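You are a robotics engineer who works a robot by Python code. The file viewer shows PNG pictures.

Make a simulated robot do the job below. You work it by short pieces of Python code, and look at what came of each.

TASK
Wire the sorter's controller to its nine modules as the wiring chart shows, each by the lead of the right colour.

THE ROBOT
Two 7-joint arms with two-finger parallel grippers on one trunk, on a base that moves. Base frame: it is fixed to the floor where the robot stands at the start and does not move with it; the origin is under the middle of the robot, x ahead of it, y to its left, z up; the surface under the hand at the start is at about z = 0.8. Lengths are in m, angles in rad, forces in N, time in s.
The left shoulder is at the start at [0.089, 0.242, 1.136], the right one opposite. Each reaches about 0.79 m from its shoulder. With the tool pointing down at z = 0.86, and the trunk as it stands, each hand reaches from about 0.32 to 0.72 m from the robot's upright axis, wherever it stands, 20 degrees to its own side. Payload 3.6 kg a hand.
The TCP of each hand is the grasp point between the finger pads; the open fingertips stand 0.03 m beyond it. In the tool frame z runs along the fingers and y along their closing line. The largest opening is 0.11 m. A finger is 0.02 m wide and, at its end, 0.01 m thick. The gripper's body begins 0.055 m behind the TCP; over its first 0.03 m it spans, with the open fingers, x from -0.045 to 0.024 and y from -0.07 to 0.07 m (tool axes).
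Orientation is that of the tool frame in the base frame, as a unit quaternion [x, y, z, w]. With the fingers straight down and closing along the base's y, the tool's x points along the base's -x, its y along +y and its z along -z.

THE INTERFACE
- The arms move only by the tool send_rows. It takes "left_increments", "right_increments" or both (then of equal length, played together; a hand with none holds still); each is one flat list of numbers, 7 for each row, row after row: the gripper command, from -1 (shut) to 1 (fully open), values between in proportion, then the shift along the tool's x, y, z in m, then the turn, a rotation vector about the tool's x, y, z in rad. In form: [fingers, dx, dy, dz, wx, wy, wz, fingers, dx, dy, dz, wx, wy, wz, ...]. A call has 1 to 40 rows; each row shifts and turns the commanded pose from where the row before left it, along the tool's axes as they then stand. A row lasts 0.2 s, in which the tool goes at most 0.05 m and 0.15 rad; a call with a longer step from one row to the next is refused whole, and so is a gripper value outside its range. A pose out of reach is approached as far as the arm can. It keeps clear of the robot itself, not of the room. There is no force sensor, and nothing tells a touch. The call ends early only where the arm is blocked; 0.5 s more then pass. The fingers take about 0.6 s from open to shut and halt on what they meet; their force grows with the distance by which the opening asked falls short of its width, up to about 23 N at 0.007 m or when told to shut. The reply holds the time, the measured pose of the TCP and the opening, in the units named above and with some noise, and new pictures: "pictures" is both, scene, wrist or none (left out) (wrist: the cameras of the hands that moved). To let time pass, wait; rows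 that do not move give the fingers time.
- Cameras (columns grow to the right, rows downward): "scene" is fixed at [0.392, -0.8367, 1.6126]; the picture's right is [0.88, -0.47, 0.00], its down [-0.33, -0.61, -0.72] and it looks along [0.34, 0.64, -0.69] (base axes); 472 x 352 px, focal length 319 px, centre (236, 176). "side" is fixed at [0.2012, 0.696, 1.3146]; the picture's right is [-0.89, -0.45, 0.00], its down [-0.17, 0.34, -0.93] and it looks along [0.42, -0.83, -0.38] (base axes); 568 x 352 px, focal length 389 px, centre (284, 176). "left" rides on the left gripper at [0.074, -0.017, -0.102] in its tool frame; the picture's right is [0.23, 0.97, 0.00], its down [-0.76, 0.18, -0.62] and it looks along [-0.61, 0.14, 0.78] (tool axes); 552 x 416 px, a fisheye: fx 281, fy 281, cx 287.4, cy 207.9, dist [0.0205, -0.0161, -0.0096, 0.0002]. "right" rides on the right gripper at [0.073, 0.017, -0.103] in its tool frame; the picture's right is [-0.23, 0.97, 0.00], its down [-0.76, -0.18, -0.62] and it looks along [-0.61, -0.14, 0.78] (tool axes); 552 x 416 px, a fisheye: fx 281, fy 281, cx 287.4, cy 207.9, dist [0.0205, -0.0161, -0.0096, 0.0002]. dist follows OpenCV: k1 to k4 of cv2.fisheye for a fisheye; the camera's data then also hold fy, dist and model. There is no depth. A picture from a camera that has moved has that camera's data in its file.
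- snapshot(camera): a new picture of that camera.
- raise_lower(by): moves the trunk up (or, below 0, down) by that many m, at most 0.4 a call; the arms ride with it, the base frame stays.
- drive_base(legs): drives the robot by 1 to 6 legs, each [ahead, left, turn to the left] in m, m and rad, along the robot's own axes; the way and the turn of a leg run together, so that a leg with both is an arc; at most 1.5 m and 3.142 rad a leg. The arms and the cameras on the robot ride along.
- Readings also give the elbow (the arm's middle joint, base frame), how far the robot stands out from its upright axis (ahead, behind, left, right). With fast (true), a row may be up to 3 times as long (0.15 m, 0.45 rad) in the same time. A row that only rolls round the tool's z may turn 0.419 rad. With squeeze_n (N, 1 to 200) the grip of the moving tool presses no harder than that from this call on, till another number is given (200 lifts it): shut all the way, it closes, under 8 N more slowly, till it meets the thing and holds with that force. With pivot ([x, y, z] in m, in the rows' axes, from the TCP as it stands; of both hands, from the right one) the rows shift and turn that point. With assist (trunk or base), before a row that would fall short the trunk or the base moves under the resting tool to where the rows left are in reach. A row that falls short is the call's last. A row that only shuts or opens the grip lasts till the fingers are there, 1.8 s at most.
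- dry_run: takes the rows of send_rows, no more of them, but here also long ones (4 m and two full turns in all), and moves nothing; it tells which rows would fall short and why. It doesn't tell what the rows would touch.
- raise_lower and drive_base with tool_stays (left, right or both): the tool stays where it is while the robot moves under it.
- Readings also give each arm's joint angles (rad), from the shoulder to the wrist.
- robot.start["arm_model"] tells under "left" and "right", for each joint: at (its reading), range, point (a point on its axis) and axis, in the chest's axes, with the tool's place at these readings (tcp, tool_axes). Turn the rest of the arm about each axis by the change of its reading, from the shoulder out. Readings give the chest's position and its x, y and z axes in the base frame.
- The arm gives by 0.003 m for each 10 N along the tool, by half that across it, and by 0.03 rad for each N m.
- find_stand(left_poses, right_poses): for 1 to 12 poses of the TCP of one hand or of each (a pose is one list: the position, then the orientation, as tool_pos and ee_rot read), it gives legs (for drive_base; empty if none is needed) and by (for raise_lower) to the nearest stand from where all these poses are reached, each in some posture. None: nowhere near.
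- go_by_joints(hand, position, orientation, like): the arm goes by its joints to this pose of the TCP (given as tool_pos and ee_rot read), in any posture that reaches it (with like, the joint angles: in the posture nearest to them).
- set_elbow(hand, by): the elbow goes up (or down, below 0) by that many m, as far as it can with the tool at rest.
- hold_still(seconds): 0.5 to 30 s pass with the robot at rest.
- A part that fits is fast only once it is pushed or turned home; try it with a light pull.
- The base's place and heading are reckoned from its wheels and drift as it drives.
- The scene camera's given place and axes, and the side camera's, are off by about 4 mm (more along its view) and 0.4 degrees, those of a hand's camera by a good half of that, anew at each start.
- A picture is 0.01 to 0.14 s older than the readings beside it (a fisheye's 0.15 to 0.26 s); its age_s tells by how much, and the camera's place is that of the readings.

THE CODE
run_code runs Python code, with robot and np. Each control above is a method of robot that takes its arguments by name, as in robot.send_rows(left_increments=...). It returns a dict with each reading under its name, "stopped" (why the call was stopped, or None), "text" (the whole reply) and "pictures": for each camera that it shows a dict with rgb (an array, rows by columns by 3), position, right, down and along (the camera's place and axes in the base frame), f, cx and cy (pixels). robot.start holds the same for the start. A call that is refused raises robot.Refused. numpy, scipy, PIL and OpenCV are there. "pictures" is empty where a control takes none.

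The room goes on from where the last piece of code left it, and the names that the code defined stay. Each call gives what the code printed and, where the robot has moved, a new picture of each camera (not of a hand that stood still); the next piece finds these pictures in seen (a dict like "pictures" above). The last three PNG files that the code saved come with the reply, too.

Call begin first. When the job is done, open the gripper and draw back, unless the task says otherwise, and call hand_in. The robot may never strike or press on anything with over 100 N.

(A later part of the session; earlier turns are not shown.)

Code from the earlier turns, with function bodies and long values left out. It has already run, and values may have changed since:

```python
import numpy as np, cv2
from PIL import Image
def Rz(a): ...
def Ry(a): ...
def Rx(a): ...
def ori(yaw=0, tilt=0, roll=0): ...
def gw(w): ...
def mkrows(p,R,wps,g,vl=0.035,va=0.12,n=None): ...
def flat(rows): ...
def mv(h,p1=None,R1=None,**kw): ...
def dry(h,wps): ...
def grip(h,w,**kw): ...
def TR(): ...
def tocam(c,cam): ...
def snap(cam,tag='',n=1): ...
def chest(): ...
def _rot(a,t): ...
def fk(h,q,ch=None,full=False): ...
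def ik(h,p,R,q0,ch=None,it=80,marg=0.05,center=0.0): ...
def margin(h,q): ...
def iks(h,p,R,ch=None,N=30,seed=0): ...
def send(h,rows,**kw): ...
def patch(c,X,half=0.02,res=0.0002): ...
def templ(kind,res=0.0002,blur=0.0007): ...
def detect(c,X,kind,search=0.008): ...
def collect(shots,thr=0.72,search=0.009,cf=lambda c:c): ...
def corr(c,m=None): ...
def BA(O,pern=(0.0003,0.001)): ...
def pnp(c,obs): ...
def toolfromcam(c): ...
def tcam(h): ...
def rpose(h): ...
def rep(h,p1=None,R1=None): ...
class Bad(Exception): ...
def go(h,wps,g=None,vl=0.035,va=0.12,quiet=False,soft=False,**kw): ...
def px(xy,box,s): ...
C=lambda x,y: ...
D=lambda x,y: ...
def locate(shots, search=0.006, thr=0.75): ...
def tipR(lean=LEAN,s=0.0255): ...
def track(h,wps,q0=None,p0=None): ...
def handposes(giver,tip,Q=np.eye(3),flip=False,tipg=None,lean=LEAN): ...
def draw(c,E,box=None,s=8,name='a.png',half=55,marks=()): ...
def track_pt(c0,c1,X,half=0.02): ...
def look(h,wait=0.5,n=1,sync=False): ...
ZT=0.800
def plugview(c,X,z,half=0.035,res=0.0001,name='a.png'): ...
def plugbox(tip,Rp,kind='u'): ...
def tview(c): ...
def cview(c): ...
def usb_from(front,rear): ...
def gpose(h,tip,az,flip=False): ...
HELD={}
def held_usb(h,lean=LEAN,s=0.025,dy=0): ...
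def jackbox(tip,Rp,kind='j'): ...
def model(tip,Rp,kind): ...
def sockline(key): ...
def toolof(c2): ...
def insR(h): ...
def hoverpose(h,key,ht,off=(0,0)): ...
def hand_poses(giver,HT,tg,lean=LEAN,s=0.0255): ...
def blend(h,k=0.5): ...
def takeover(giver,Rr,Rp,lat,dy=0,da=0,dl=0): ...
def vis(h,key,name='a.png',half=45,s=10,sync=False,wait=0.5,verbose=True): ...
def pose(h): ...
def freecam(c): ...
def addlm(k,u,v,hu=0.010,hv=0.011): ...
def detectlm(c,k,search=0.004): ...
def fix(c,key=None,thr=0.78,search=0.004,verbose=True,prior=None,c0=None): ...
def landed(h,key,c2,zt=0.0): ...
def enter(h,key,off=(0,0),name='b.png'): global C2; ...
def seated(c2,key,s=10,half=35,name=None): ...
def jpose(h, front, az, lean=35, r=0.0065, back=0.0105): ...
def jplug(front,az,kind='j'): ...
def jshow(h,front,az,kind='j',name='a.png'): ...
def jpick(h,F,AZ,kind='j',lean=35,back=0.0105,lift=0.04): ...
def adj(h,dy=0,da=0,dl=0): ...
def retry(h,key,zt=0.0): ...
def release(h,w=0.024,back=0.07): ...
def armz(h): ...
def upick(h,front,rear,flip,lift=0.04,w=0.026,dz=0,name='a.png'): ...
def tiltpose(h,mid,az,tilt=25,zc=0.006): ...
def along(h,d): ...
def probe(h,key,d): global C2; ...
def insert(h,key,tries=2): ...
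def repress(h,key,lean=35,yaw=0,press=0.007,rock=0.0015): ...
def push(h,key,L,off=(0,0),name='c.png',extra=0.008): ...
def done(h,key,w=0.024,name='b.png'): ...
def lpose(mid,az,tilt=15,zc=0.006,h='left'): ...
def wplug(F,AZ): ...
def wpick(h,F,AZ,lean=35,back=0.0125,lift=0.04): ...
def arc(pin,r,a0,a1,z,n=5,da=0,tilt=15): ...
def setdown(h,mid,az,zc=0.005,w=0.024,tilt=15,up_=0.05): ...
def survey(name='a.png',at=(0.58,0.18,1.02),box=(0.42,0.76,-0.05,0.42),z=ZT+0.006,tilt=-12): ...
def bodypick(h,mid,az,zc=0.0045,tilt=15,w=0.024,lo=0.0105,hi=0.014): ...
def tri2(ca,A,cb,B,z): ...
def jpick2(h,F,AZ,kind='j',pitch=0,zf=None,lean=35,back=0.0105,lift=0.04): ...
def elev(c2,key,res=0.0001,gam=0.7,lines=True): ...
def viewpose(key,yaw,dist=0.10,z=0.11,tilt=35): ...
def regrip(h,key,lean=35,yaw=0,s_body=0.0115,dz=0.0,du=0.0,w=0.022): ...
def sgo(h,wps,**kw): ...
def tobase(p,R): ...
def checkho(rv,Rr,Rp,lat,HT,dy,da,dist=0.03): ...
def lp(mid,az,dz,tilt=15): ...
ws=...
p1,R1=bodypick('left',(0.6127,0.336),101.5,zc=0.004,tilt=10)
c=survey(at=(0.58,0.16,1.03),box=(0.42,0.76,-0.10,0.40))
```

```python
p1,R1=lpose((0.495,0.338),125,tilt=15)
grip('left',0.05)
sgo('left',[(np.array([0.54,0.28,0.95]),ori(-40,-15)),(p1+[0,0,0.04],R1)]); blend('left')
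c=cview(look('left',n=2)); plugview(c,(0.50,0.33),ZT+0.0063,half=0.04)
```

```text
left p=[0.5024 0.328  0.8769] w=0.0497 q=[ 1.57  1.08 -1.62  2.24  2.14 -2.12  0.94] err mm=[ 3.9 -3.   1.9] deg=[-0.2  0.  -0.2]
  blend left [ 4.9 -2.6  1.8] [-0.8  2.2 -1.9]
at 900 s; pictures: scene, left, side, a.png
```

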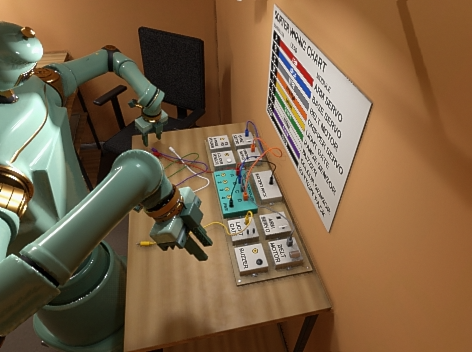

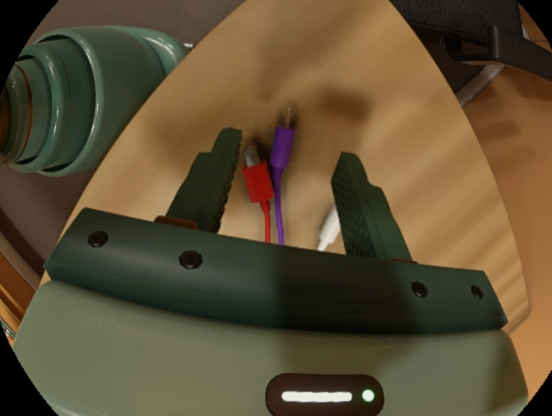

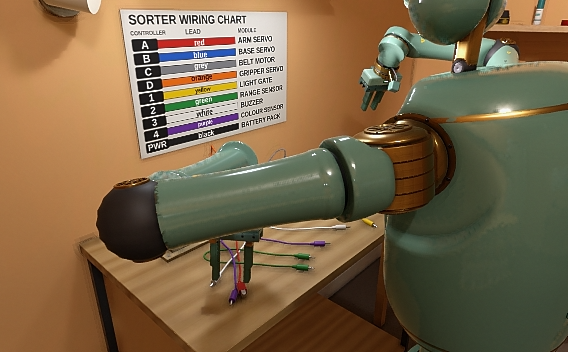

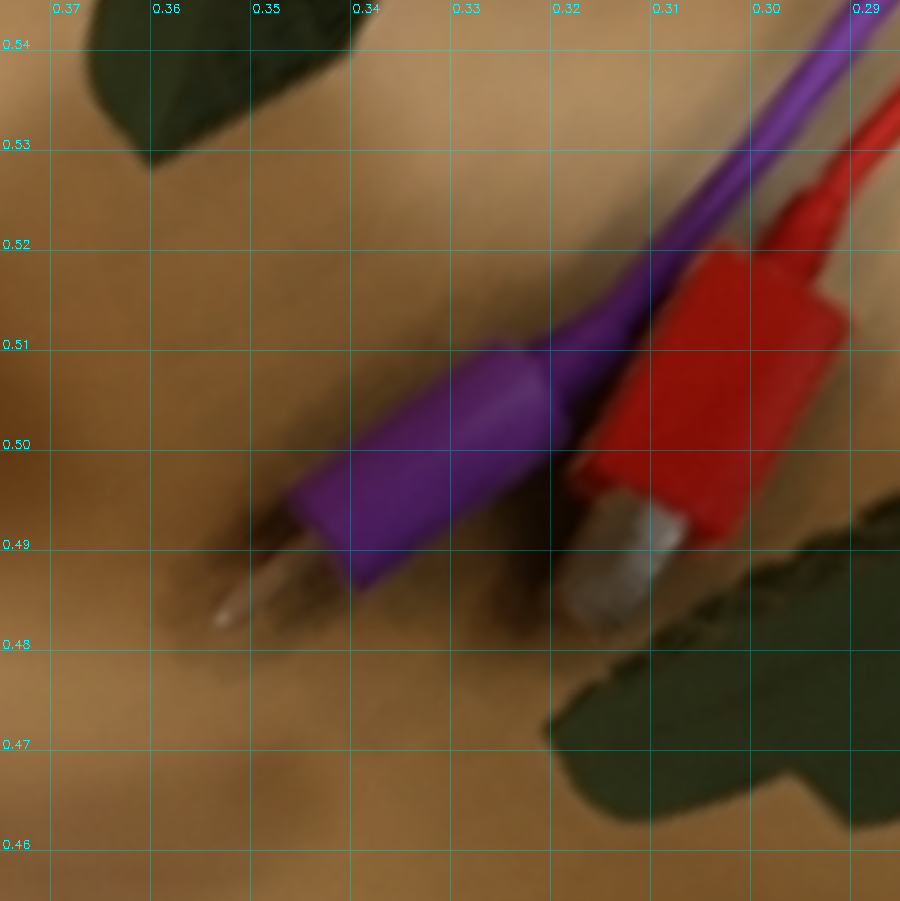

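```python
blend('left',0.8)
p1,R1=bodypick('left',(0.4925,0.3405),125.5,zc=0.004,tilt=8,w=0.022)
ws=[(p1+[0.006,0.004,0.0],R1),(p1+[0.01,0.004,0.03],R1),lp((0.54,0.36),120,0.07,8),lp((0.61,0.385),108,0.06,8)]
sgo('left',ws,vl=0.015,quiet=True)
setdown('left',(0.625,0.392),105,zc=0.006,tilt=8)
c=survey(at=(0.58,0.22,1.03),box=(0.42,0.76,-0.04,0.46))
```

```text
blend left [ 2.5 -1.4  0.9] [-0.5  1.  -0.9]
width 0.0117
  blend left [-3.   2.3 -1.7] [-2.8 -1.9  3.6]
at 919 s; pictures: scene, left, side, a.png
```

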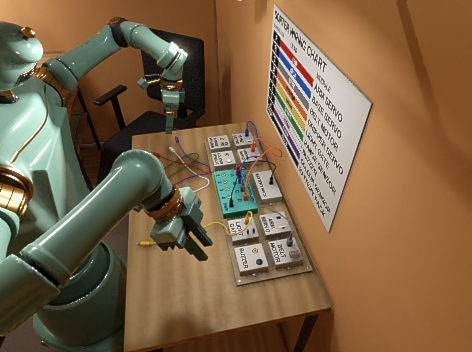

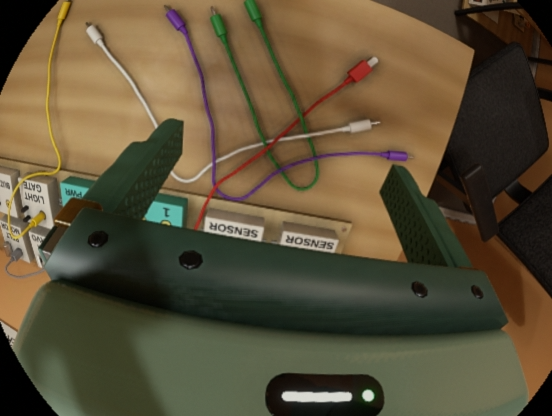

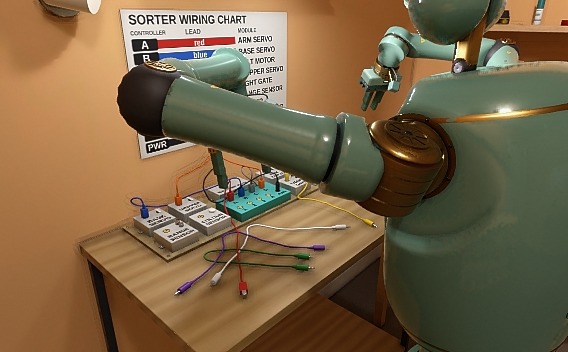

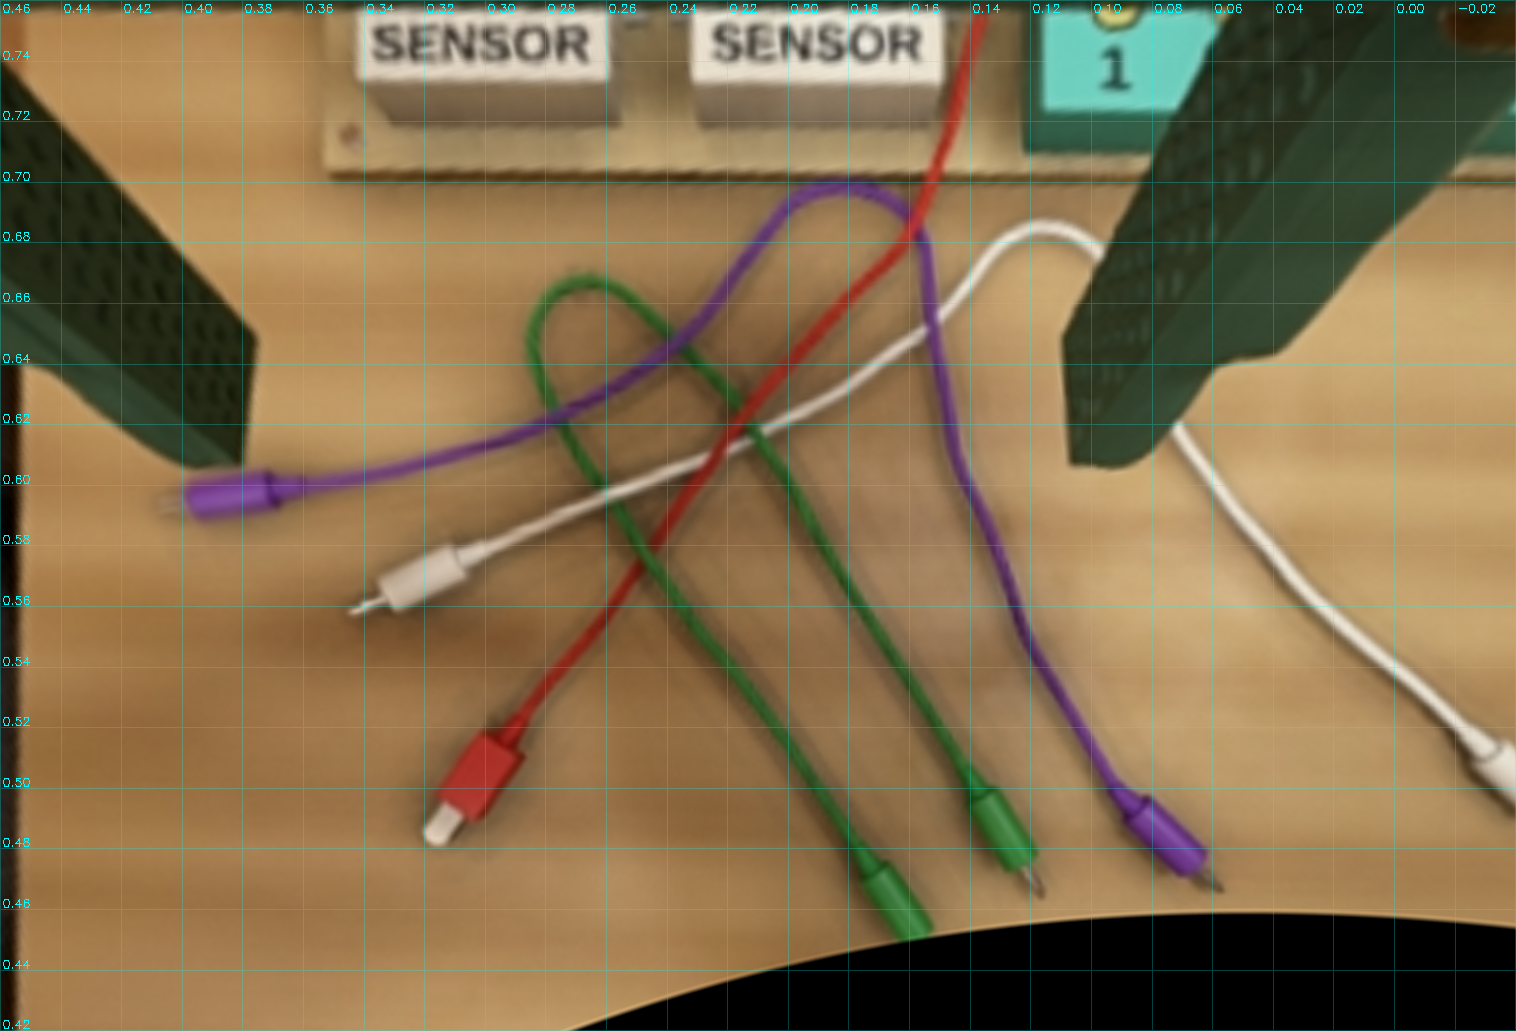

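```python
p1,R1=lpose((0.46,0.166),212,tilt=22)
grip('left',0.036)
sgo('left',[(np.array([0.52,0.18,0.93]),ori(20,-20)),(p1+[0,0,0.035],R1)]); blend('left',0.8)
c=cview(look('left',n=2)); plugview(c,(0.47,0.16),ZT+0.0063,half=0.04)
ws=arc((0.596,0.262),0.15,212,124,0.045,n=5,tilt=22)
print(dry('left',[(p1,R1)]+ws+[lpose((0.505,0.39),122,22)])[:300])
```

```text
left p=[0.4668 0.1724 0.8686] w=0.0358 q=[ 1.74  0.79 -1.87  2.2   2.14 -1.4   2.28] err mm=[-3.4  1.5 -0.2] deg=[ 0.  -0.1 -0. ]
  blend left [-2.4  1.2 -0.9] [ 4.2 -1.2 -3.7]
every row is in reach
at 928 s; pictures: scene, left, side, a.png
```

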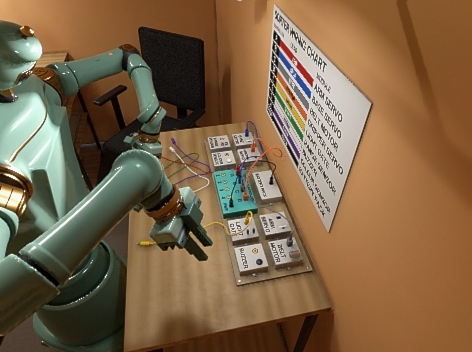

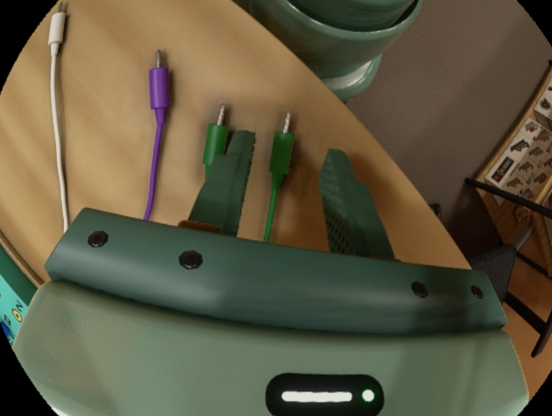

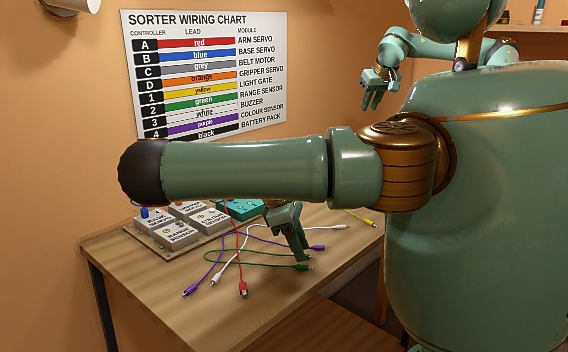

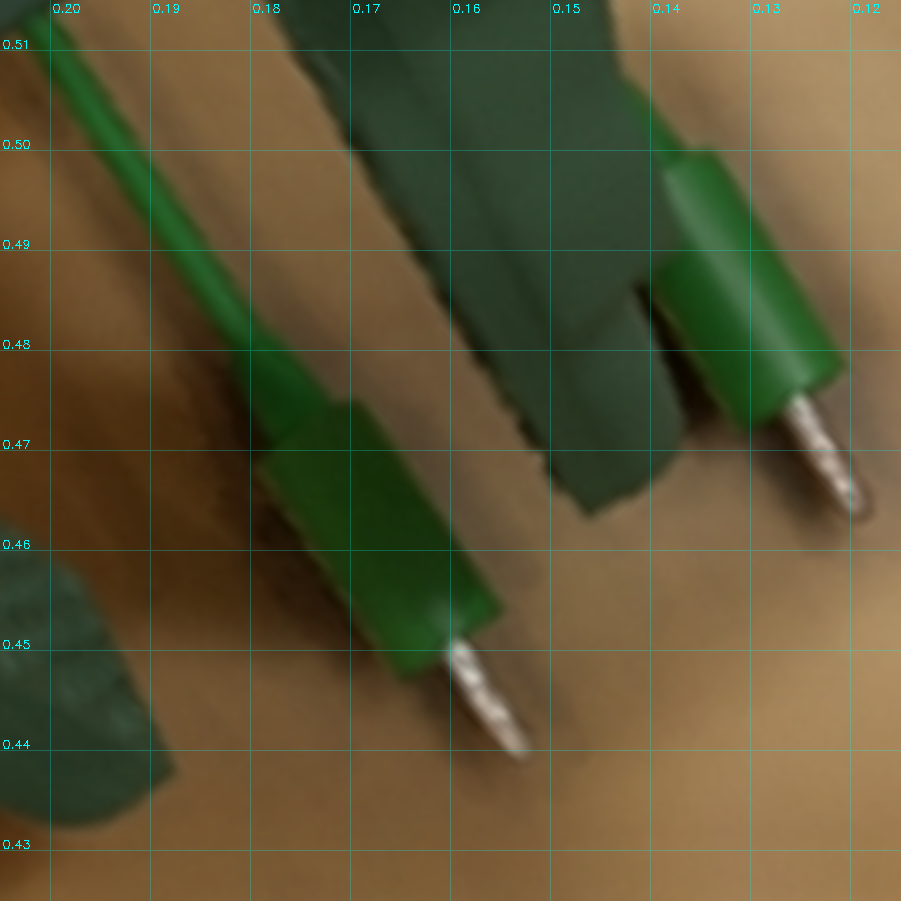

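```python
p1,R1=bodypick('left',(0.4605,0.1663),213,zc=0.0055,tilt=22)
ws=arc((0.596,0.262),0.155,212,122,0.045,n=5,tilt=22)
sgo('left',[(p1+[0.004,0.003,0.025],R1)]+ws,vl=0.02,quiet=True)
setdown('left',(0.515,0.395),120,zc=0.0062,tilt=22,up_=0.04)
c=survey(at=(0.57,0.24,1.02),box=(0.42,0.76,-0.04,0.46))
```

```text
width 0.0121
  blend left [ 0.8 -0.8  0.7] [-2.4  2.1  1. ]
at 944 s; pictures: scene, left, side, a.png
```

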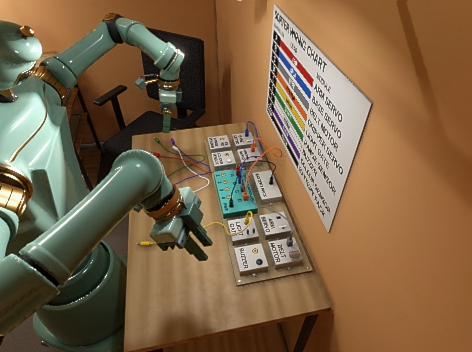

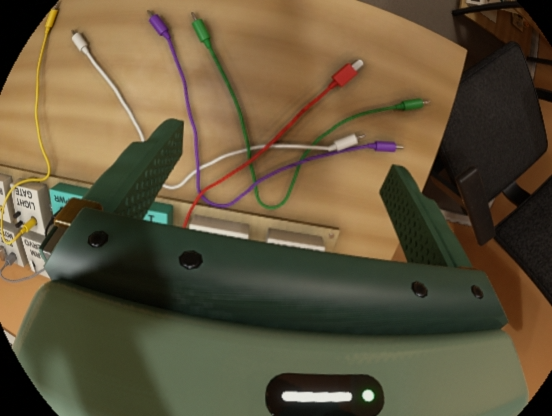

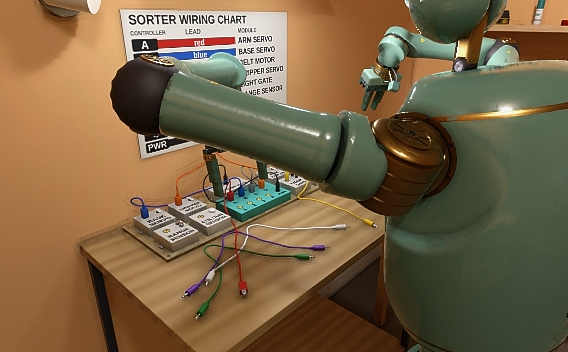

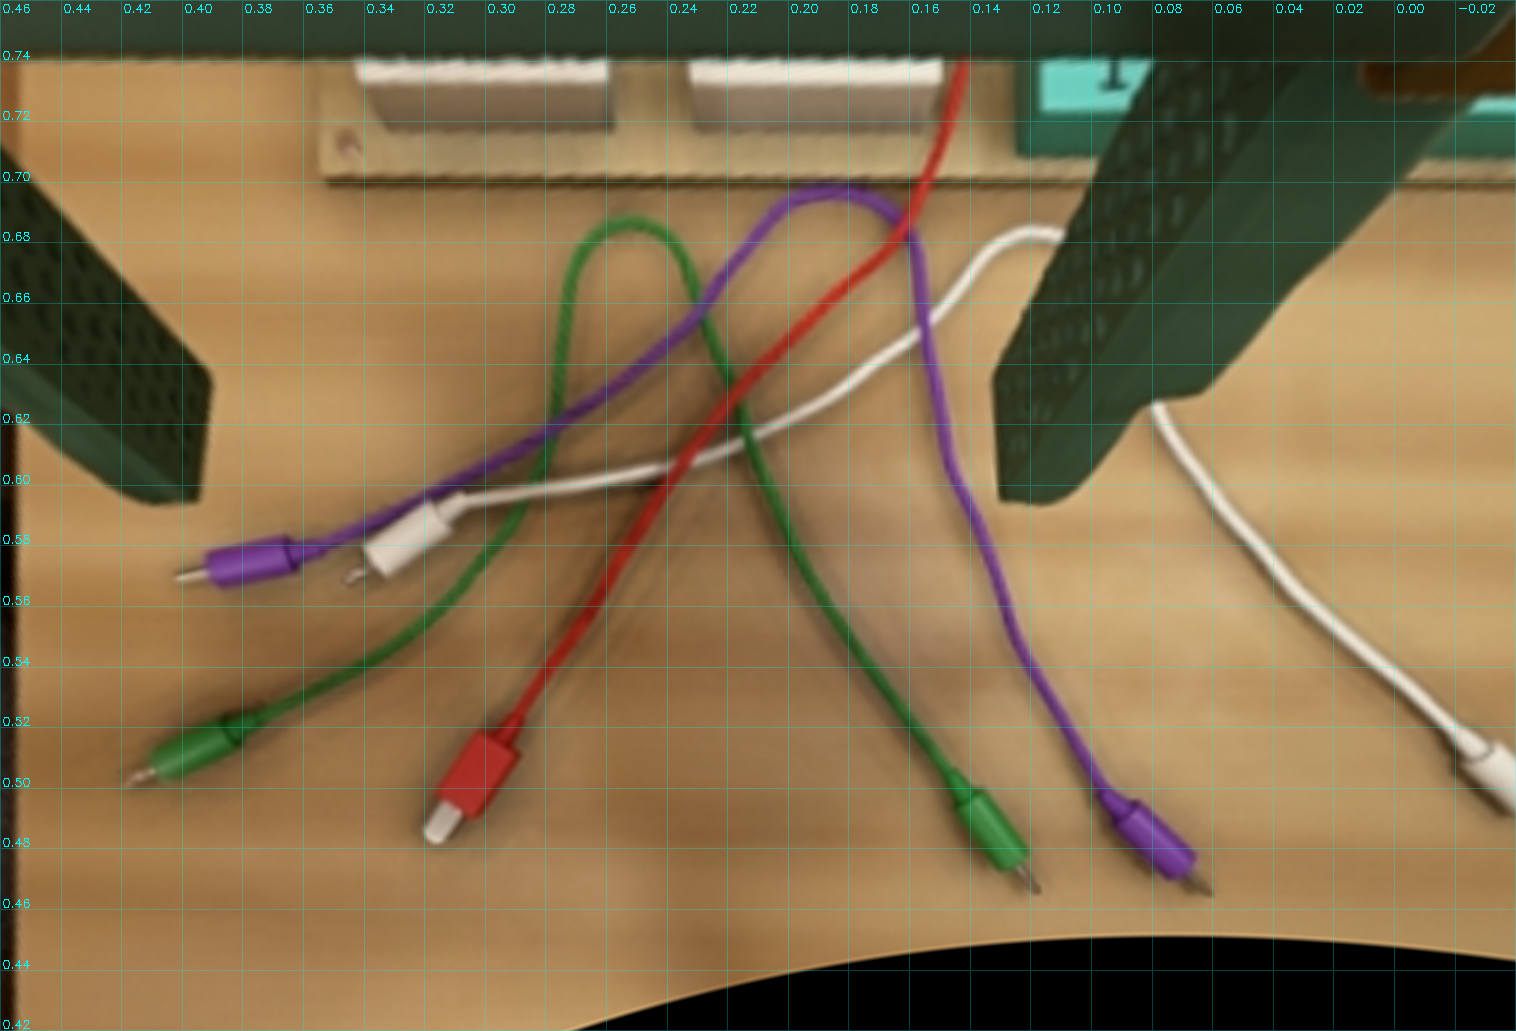

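```python
held_usb('left')
print('L arm',dry('left',[(np.array([0.70,0.05,1.05]),ori(0,35)),hoverpose('left','arm',0.08),hoverpose('left','arm',-0.02)])[:400])
for yaw in(-45,-60,-75,-90):
    HELD['left']['yaw']=yaw
    print('L buzzer',yaw,dry('left',[(np.array([0.66,0.0,1.05]),ori(yaw,35)),hoverpose('left','buzzer',0.08),hoverpose('left','buzzer',-0.022)])[:260])
HELD.pop('left')
for F,AZ in(((0.52,0.15),140),((0.52,0.10),120),((0.50,0.2),150),((0.54,0.0),110)):
    p,R=jpose('right',F,AZ,r=0.006,back=0.0125)
    print(F,AZ,dry('right',[(np.array([0.60,-0.1,1.0]),ori(AZ-180,0)),(p+[0,0,0.05],R),(p,R)])[:200])
```

```text
L arm left hand would fall short: row 2, 3 (row 2: joint 2 at its end (1 is at the shoulder); short by 0.064 m and 0.0 rad; no clear posture reaches the last pose from here; it does with the base 0.1 m ahead and 0.0 to the left and the trunk moved by -0.15; with assist the robot looks for a place from which the rows are in reach)
L buzzer -45 left hand would fall short: row 2, 3 (row 2: joint 2 at its end (1 is at the shoulder); short by 0.03 m and 0.0 rad; the last pose is in reach with the trunk moved by -0.2 m; with assist the robot looks for a place from which the rows are in reach)
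L buzzer -60 left hand would fall short: row 2, 3 (row 2: joint 2 at its end (1 is at the shoulder); short by 0.028 m and 0.0 rad; the last pose is in reach with the trunk moved by -0.25 m; with assist the robot looks for a place from which the rows are in reach)
L buzzer -75 left hand would fall short: row 2, 3 (row 2: joint 2 at its end (1 is at the shoulder); short by 0.044 m and 0.0 rad; the last pose is in reach with the trunk moved by -0.15 m; with assist the robot looks for a place from which the rows are in reach)
L buzzer -90 left hand would fall short: row 2, 3 (row 2: joint 2 at its end (1 is at the shoulder); short by 0.071 m and 0.0 rad; the last pose is in reach with the trunk moved by -0.25 m; with assist the robot looks for a place from which the rows are in reach)
(0.52, 0.15) 140 every row is in reach
(0.52, 0.1) 120 every row is in reach
(0.5, 0.2) 150 every row is in reach
(0.54, 0.0) 110 every row is in reach
at 944 s; pictures: scene, side
```

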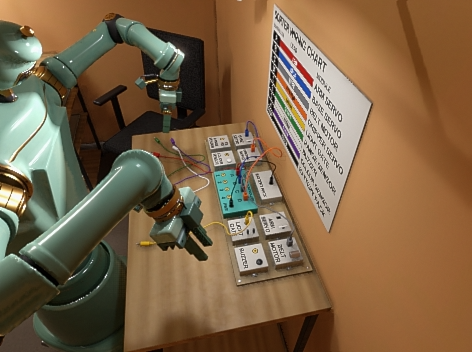

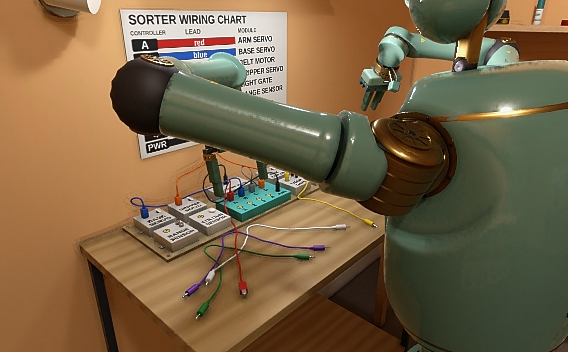

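```python
for F,AZ in(((0.4955,0.310),147),((0.49,0.26),152),((0.485,0.23),158),((0.48,0.21),165),((0.48,0.21),175)):
    p,R=jpose('right',F,AZ,r=0.006,back=0.0125)
    s=iks('right',p,R,N=25)
    print(F,AZ,[np.round(x,2) for x in s if x[4]<0 and x[5]>0 and x[0]>0.5][:2])
```

```text
(0.4955, 0.31) 147 []
(0.49, 0.26) 152 []
(0.485, 0.23) 158 []
(0.48, 0.21) 165 []
(0.48, 0.21) 175 []
at 944 s; pictures: none, as the robot has not moved
```

```python
sgo('left',[(np.array([0.56,0.44,1.06]),ori(-25,-5))])
for F,AZ in(((0.4955,0.310),147),((0.49,0.26),152),((0.485,0.23),155),((0.49,0.21),150),((0.48,0.21),165),((0.50,0.19),140)):
    p,R=jpose('right',F,AZ,r=0.006,back=0.0125)
    print(F,AZ,dry('right',[(np.array([0.60,-0.1,1.0]),ori(AZ-180,0)),(p+[0,0,0.05],R),(p,R)])[:200])
    s=iks('right',p,R,N=20); print([np.round(x,2) for x in s][:4])
```

```text
left p=[0.5594 0.4379 1.0604] w=0.1098 q=[ 2.28  1.29 -1.8   1.9   2.69 -2.37  1.08] err mm=[-0.6 -2.1  0.4] deg=[ 0.1 -0.1  0.3]
(0.4955, 0.31) 147 right hand would fall short: row 2, 3 (row 2: joint 2 at its end (1 is at the shoulder); short by 0.033 m and 0.07 rad; the last pose is in reach with the trunk moved by -0.15 m; with assist the robot
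[]
(0.49, 0.26) 152 right hand would fall short: row 3 (row 3: joint 2 at its end (1 is at the shoulder); short by 0.039 m and 0.0 rad; the last pose is in reach with the trunk moved by -0.1 m; with assist the robot look
[]
(0.485, 0.23) 155 every row is in reach
[]
(0.49, 0.21) 150 every row is in reach
[array([ 1.34, -0.19, -1.6 ,  0.83, -1.47,  1.71, -2.28]), array([ 1.15, -0.23, -1.17,  0.83,  2.38, -1.98,  2.12]), array([ 1.67, -0.34, -2.38,  0.83, -2.72, -1.48,  1.47])]
(0.48, 0.21) 165 right hand would fall short: row 3 (row 3: joint 2 at its end (1 is at the shoulder); short by 0.02 m and 0.0 rad; the last pose is in reach with the trunk moved by -0.1 m; with assist the robot looks
[]
(0.5, 0.19) 140 every row is in reach
[array([ 1.34,  0.  , -1.59,  1.11, -1.38,  1.46, -2.01]), array([ 1.12, -0.03, -1.21,  1.11,  2.32, -1.75,  2.19]), array([ 1.79, -0.21, -2.44,  1.11, -2.66, -1.19,  1.33])]
at 946 s; pictures: scene, left, side
```

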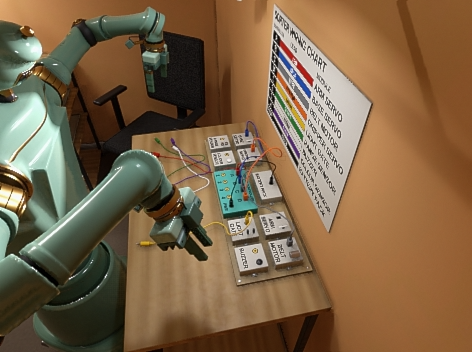

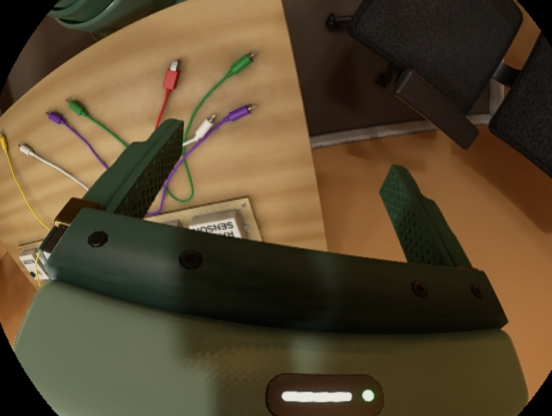

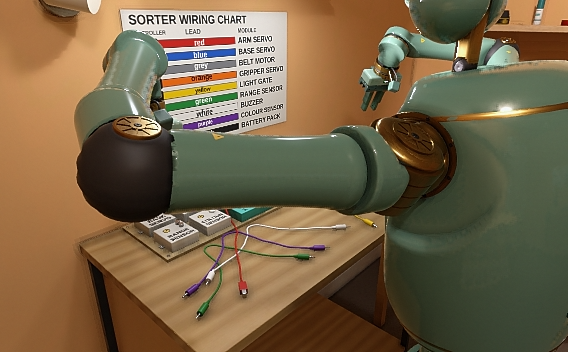

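```python
p1,R1=lpose((0.505,0.3035),147,tilt=15)
grip('left',0.036)
sgo('left',[(np.array([0.53,0.34,0.95]),ori(-30,-12)),(p1+[0,0,0.035],R1)]); blend('left',0.8)
c=cview(look('left',n=2)); plugview(c,(0.50,0.30),ZT+0.012,half=0.03)
```

```text
left p=[0.5116 0.298  0.8699] w=0.0362 q=[ 1.78  0.96 -1.87  2.15  2.16 -1.87  1.2 ] err mm=[ 0.7 -0.3 -0.1] deg=[ 0.2 -0.1 -0.2]
  blend left [ 0.4 -0.6  0.4] [ 0.6 -2.8 -4.3]
at 949 s; pictures: scene, left, side, a.png
```

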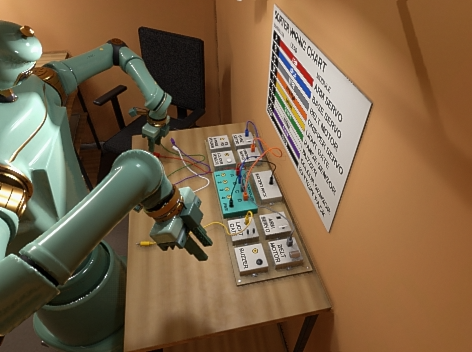

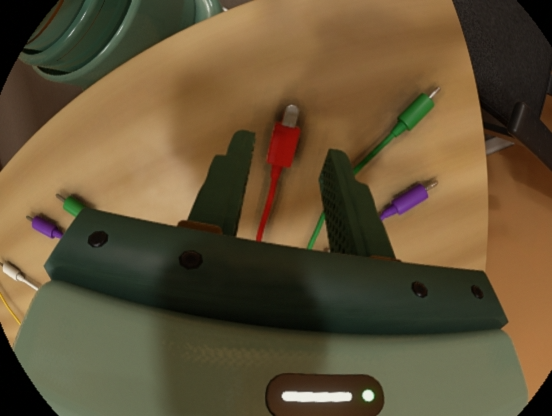

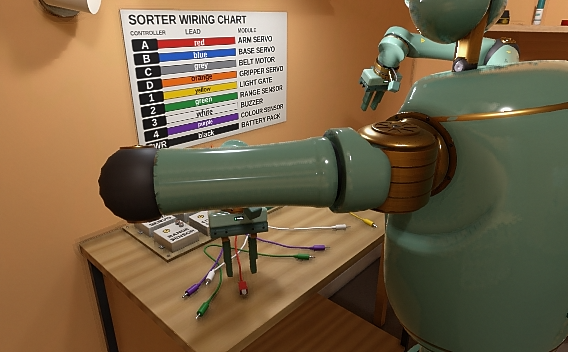

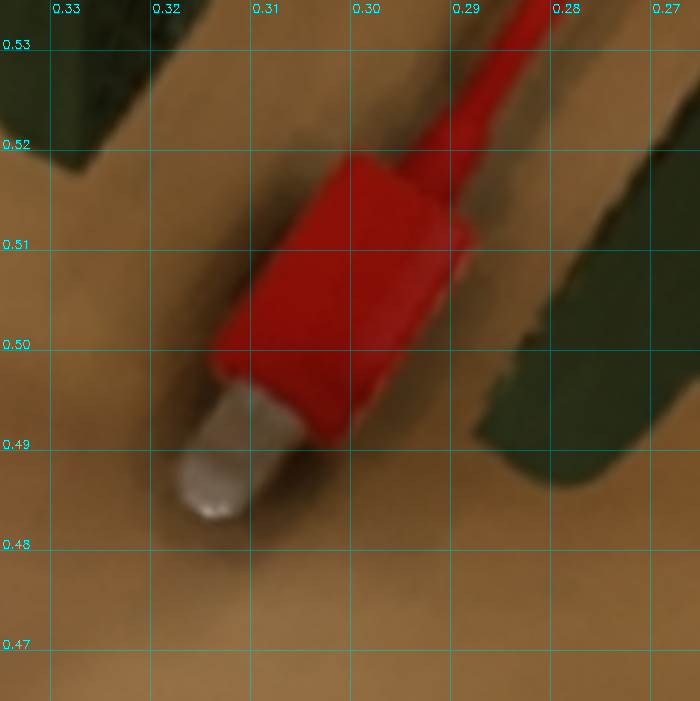

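```python
p1,R1=bodypick('left',(0.505,0.3008),146,zc=0.005,tilt=15,w=0.028,lo=0.013,hi=0.017)
sgo('left',[(p1+[0,0,0.035],R1),lp((0.505,0.2),135,0.04)],vl=0.02,quiet=True)
setdown('left',(0.50,0.195),133,zc=0.0055,w=0.03,up_=0.04)
c=cview(look('left',n=2)); plugview(c,(0.50,0.195),ZT+0.012,half=0.04)
```

```text
width 0.0149
  blend left [0.4 0.1 1. ] [-2.5  5.7  1.9]
at 959 s; pictures: scene, left, side, a.png
```

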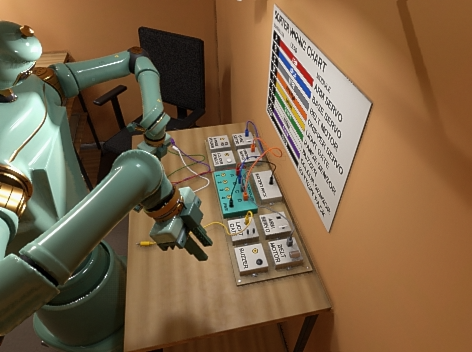

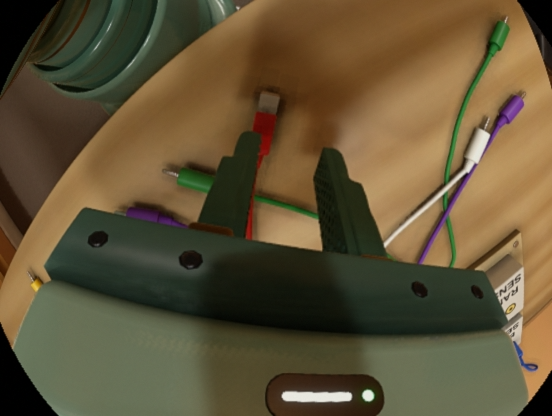

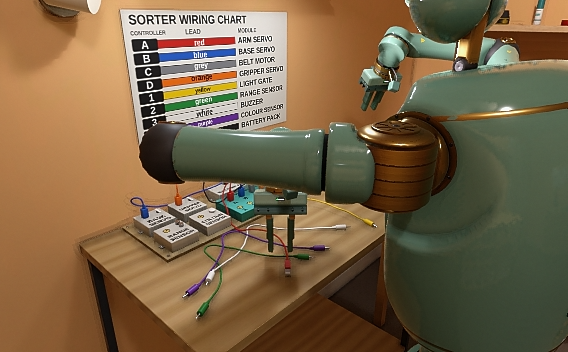

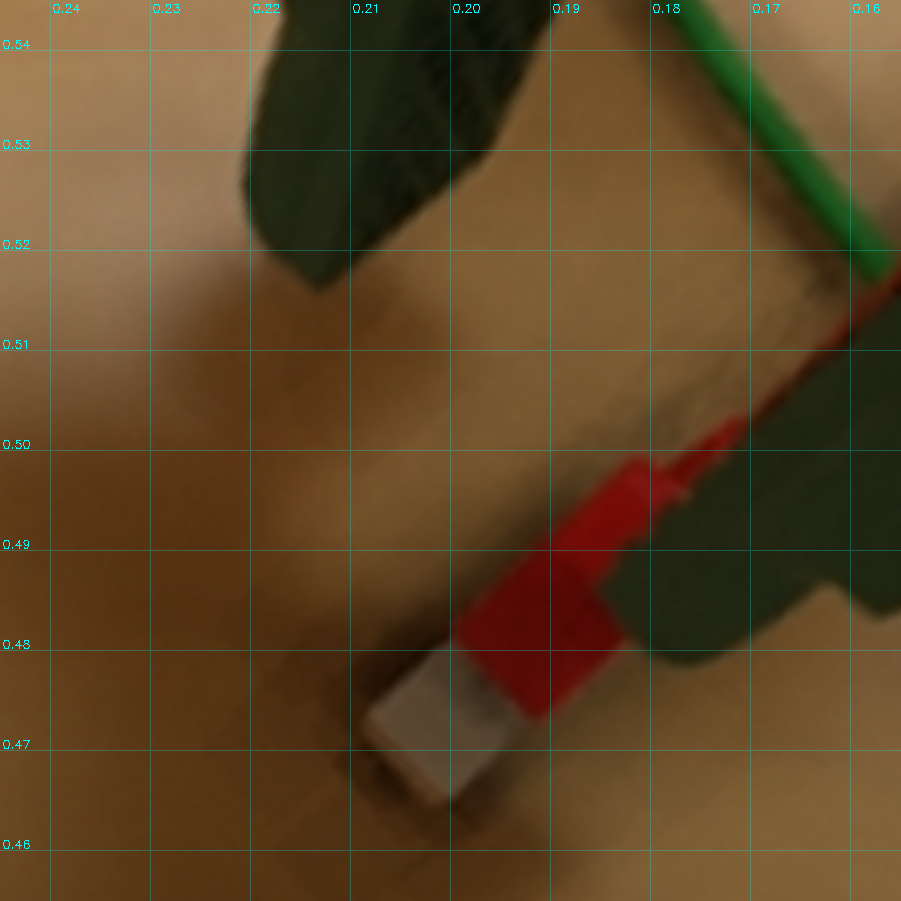

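```python
tip,az=usb_from((0.4775,0.195),(0.495,0.178)); p,RG,Rp,tg=gpose('left',tip,az,False)
print(dry('left',[(p+[0.004,0,0.03],RG),(p,RG)])[:300])
sgo('left',[(p+[0.004,0,0.03],RG)]); blend('left',0.7)
c=cview(look('left',n=2)); plugview(c,(0.48,0.19),ZT+0.015,half=0.025)
```

```text
every row is in reach
left p=[0.4763 0.1978 0.861 ] w=0.0299 q=[ 1.65  0.8  -1.8   2.38  1.82 -1.71  1.36] err mm=[ 0.  -0.6 -0.2] deg=[ 0.3  0.1 -0.2]
  blend left [-1.4  0.7 -0.3] [ 4.7  5.2 -1.6]
at 961 s; pictures: scene, left, side, a.png
```

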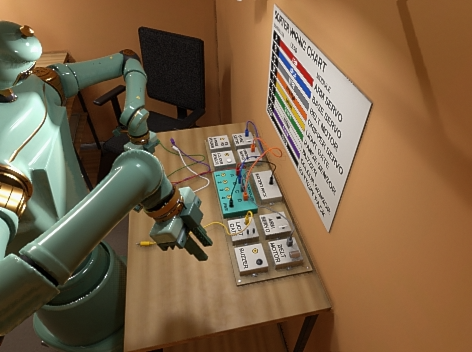

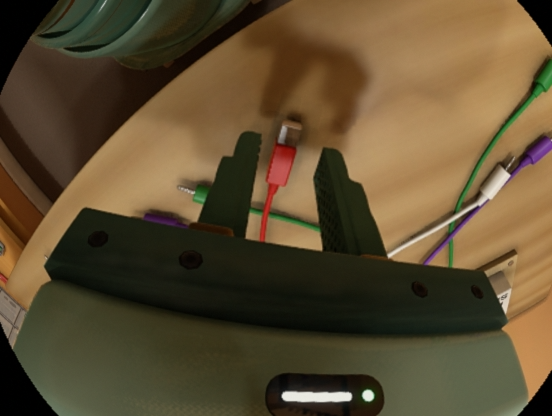

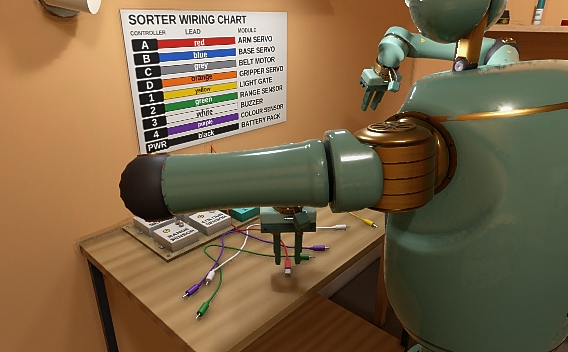

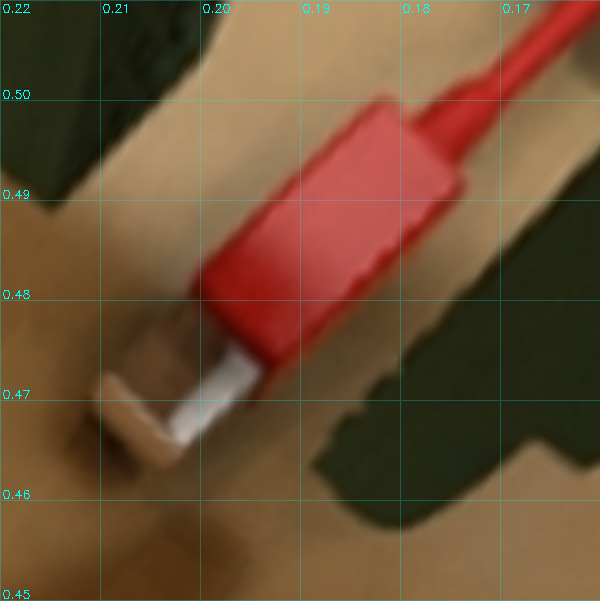

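```python
tg=upick('left',(0.478,0.196),(0.4955,0.1785),False,lift=0.03,name='b.png'); print(tg)
HT=np.array([0.60,0.10,0.965])
tg=tg+np.array([-0.0005,0,-0.0008])
G,Rr,Rp,lat=hand_poses('left',HT,tg)
pre=(Rr[0]+0.055*lat-0.004*Rp[:,0],Rr[1])
p,R=pose('left')
w1=[(p+[0.04,-0.02,0.03],R),(np.array([0.56,0.14,0.94]),ori(-45,5)),G]
w2=[(np.array([0.60,-0.14,1.04]),ori(0,32)),(pre[0]+[-0.02,-0.04,0],pre[1]),pre]
sgo('left',w1,vl=0.025); blend('left',0.7); go('left',[G],quiet=True)
grip('right',0.034); sgo('right',w2); blend('right',0.8); go('right',[pre],quiet=True)
c=cview(look('right',n=2)); cg=look('left',n=2)
A_=draw(c,plugbox(HT,Rp),None,7,None,50); B_=draw(tview(cg),plugbox(tg,G[1].T@Rp),None,7,None,50)
Image.fromarray(np.hstack([A_,B_])).save('a.png')
```

```text
az 135.0
at pick [ 0.8  0.4 -1.5] [ 0.3 -0.3 -1. ]
width 0.012
[0.006  0.0012 0.0237]
left p=[0.5987 0.1133 0.9845] w=0.0120 q=[ 1.43  0.87 -1.24  2.14  1.8  -1.12  0.55] err mm=[ 0.1  0.7 -0.3] deg=[-0.  -0.5  0. ]
  blend left [-0.3 -0.1 -0.6] [-1.4 -9.9 -0.6]
right p=[0.5658 0.0352 1.0187] w=0.0343 q=[ 1.86  0.7  -1.6   2.13 -1.67  0.86 -2.12] err mm=[-0.3 -0.5  0.3] deg=[-0.1  0.1 -0. ]
  blend right [-0.3  0.4  1.1] [-1.3  0.5 -2.3]
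at 978 s; pictures: scene, right, left, side, b.png, a.png
```

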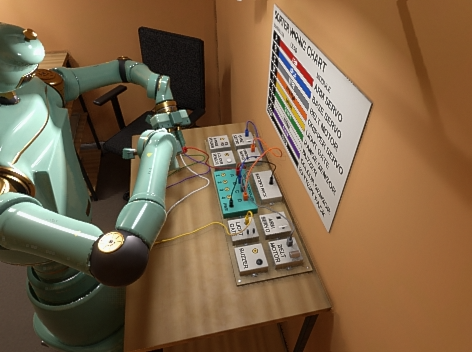

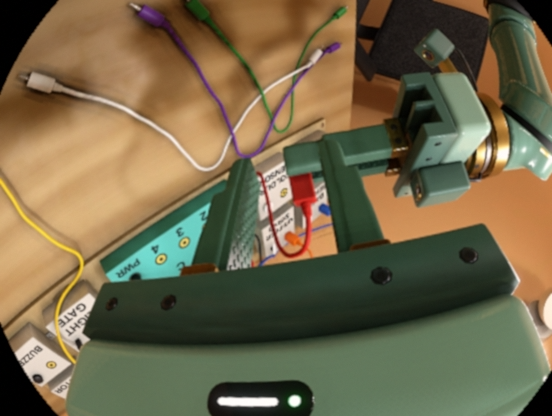

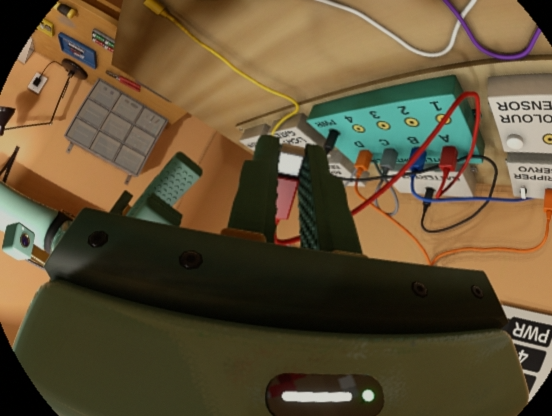

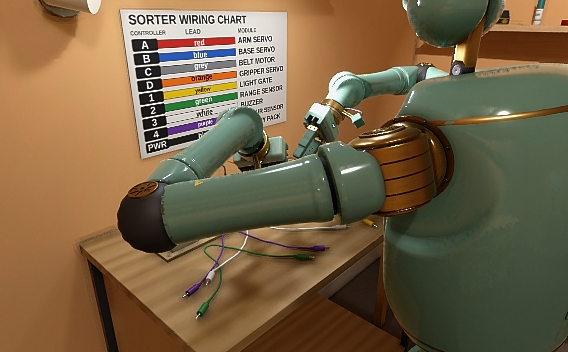

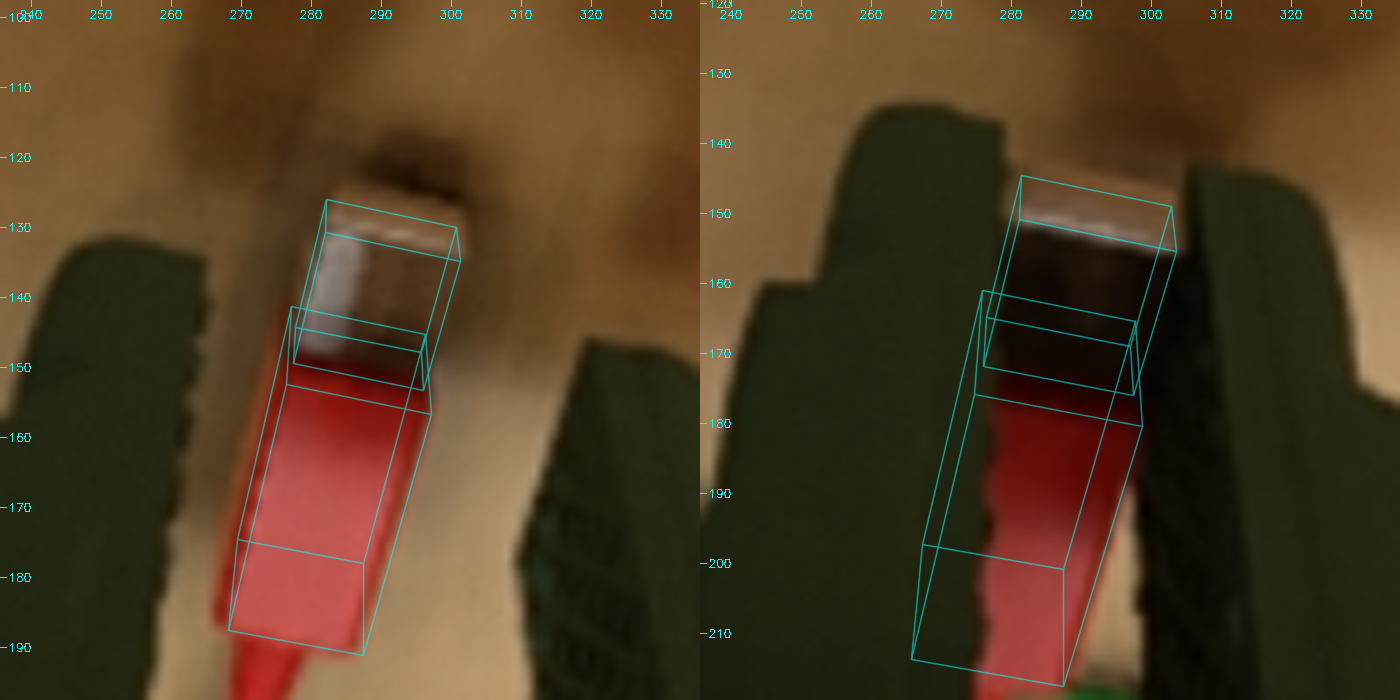

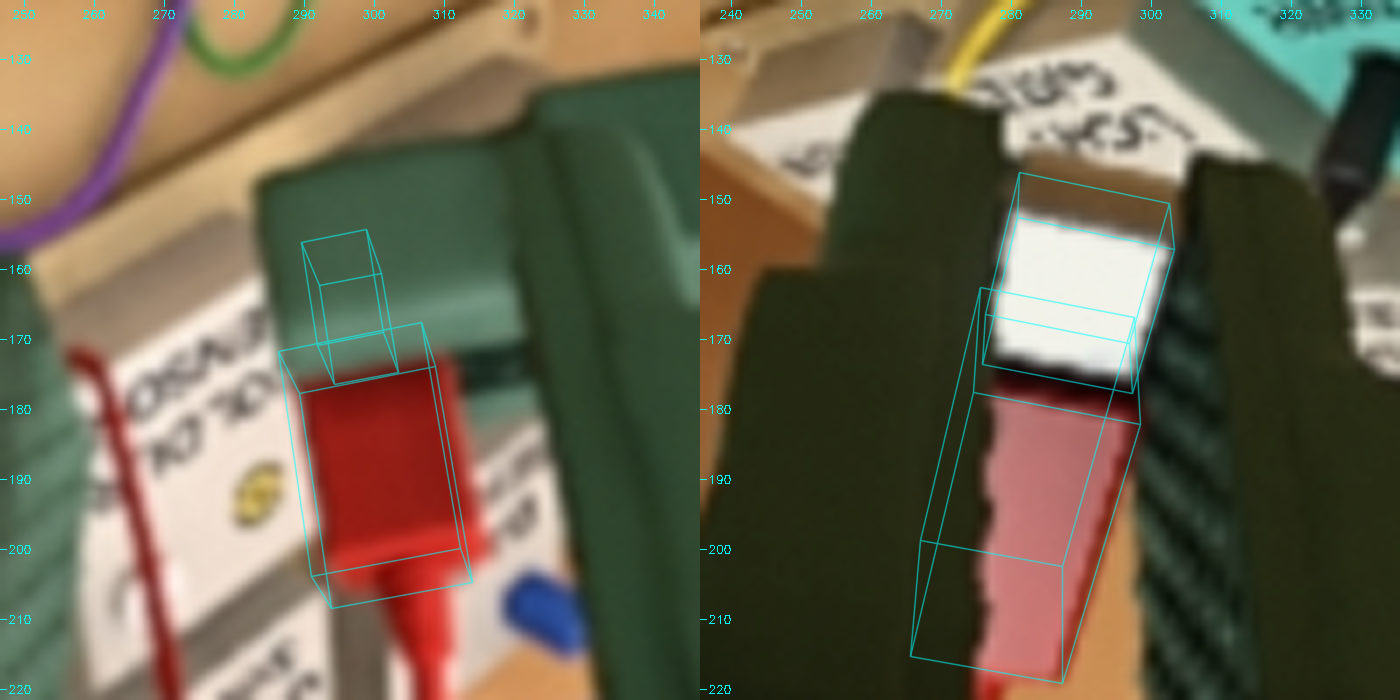

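```python
cr,cg=takeover('left',Rr,Rp,lat,0.0017,0.0016)
```

```text
receiver width 0.015
at 984 s; pictures: scene, right, left, side, a.png
```

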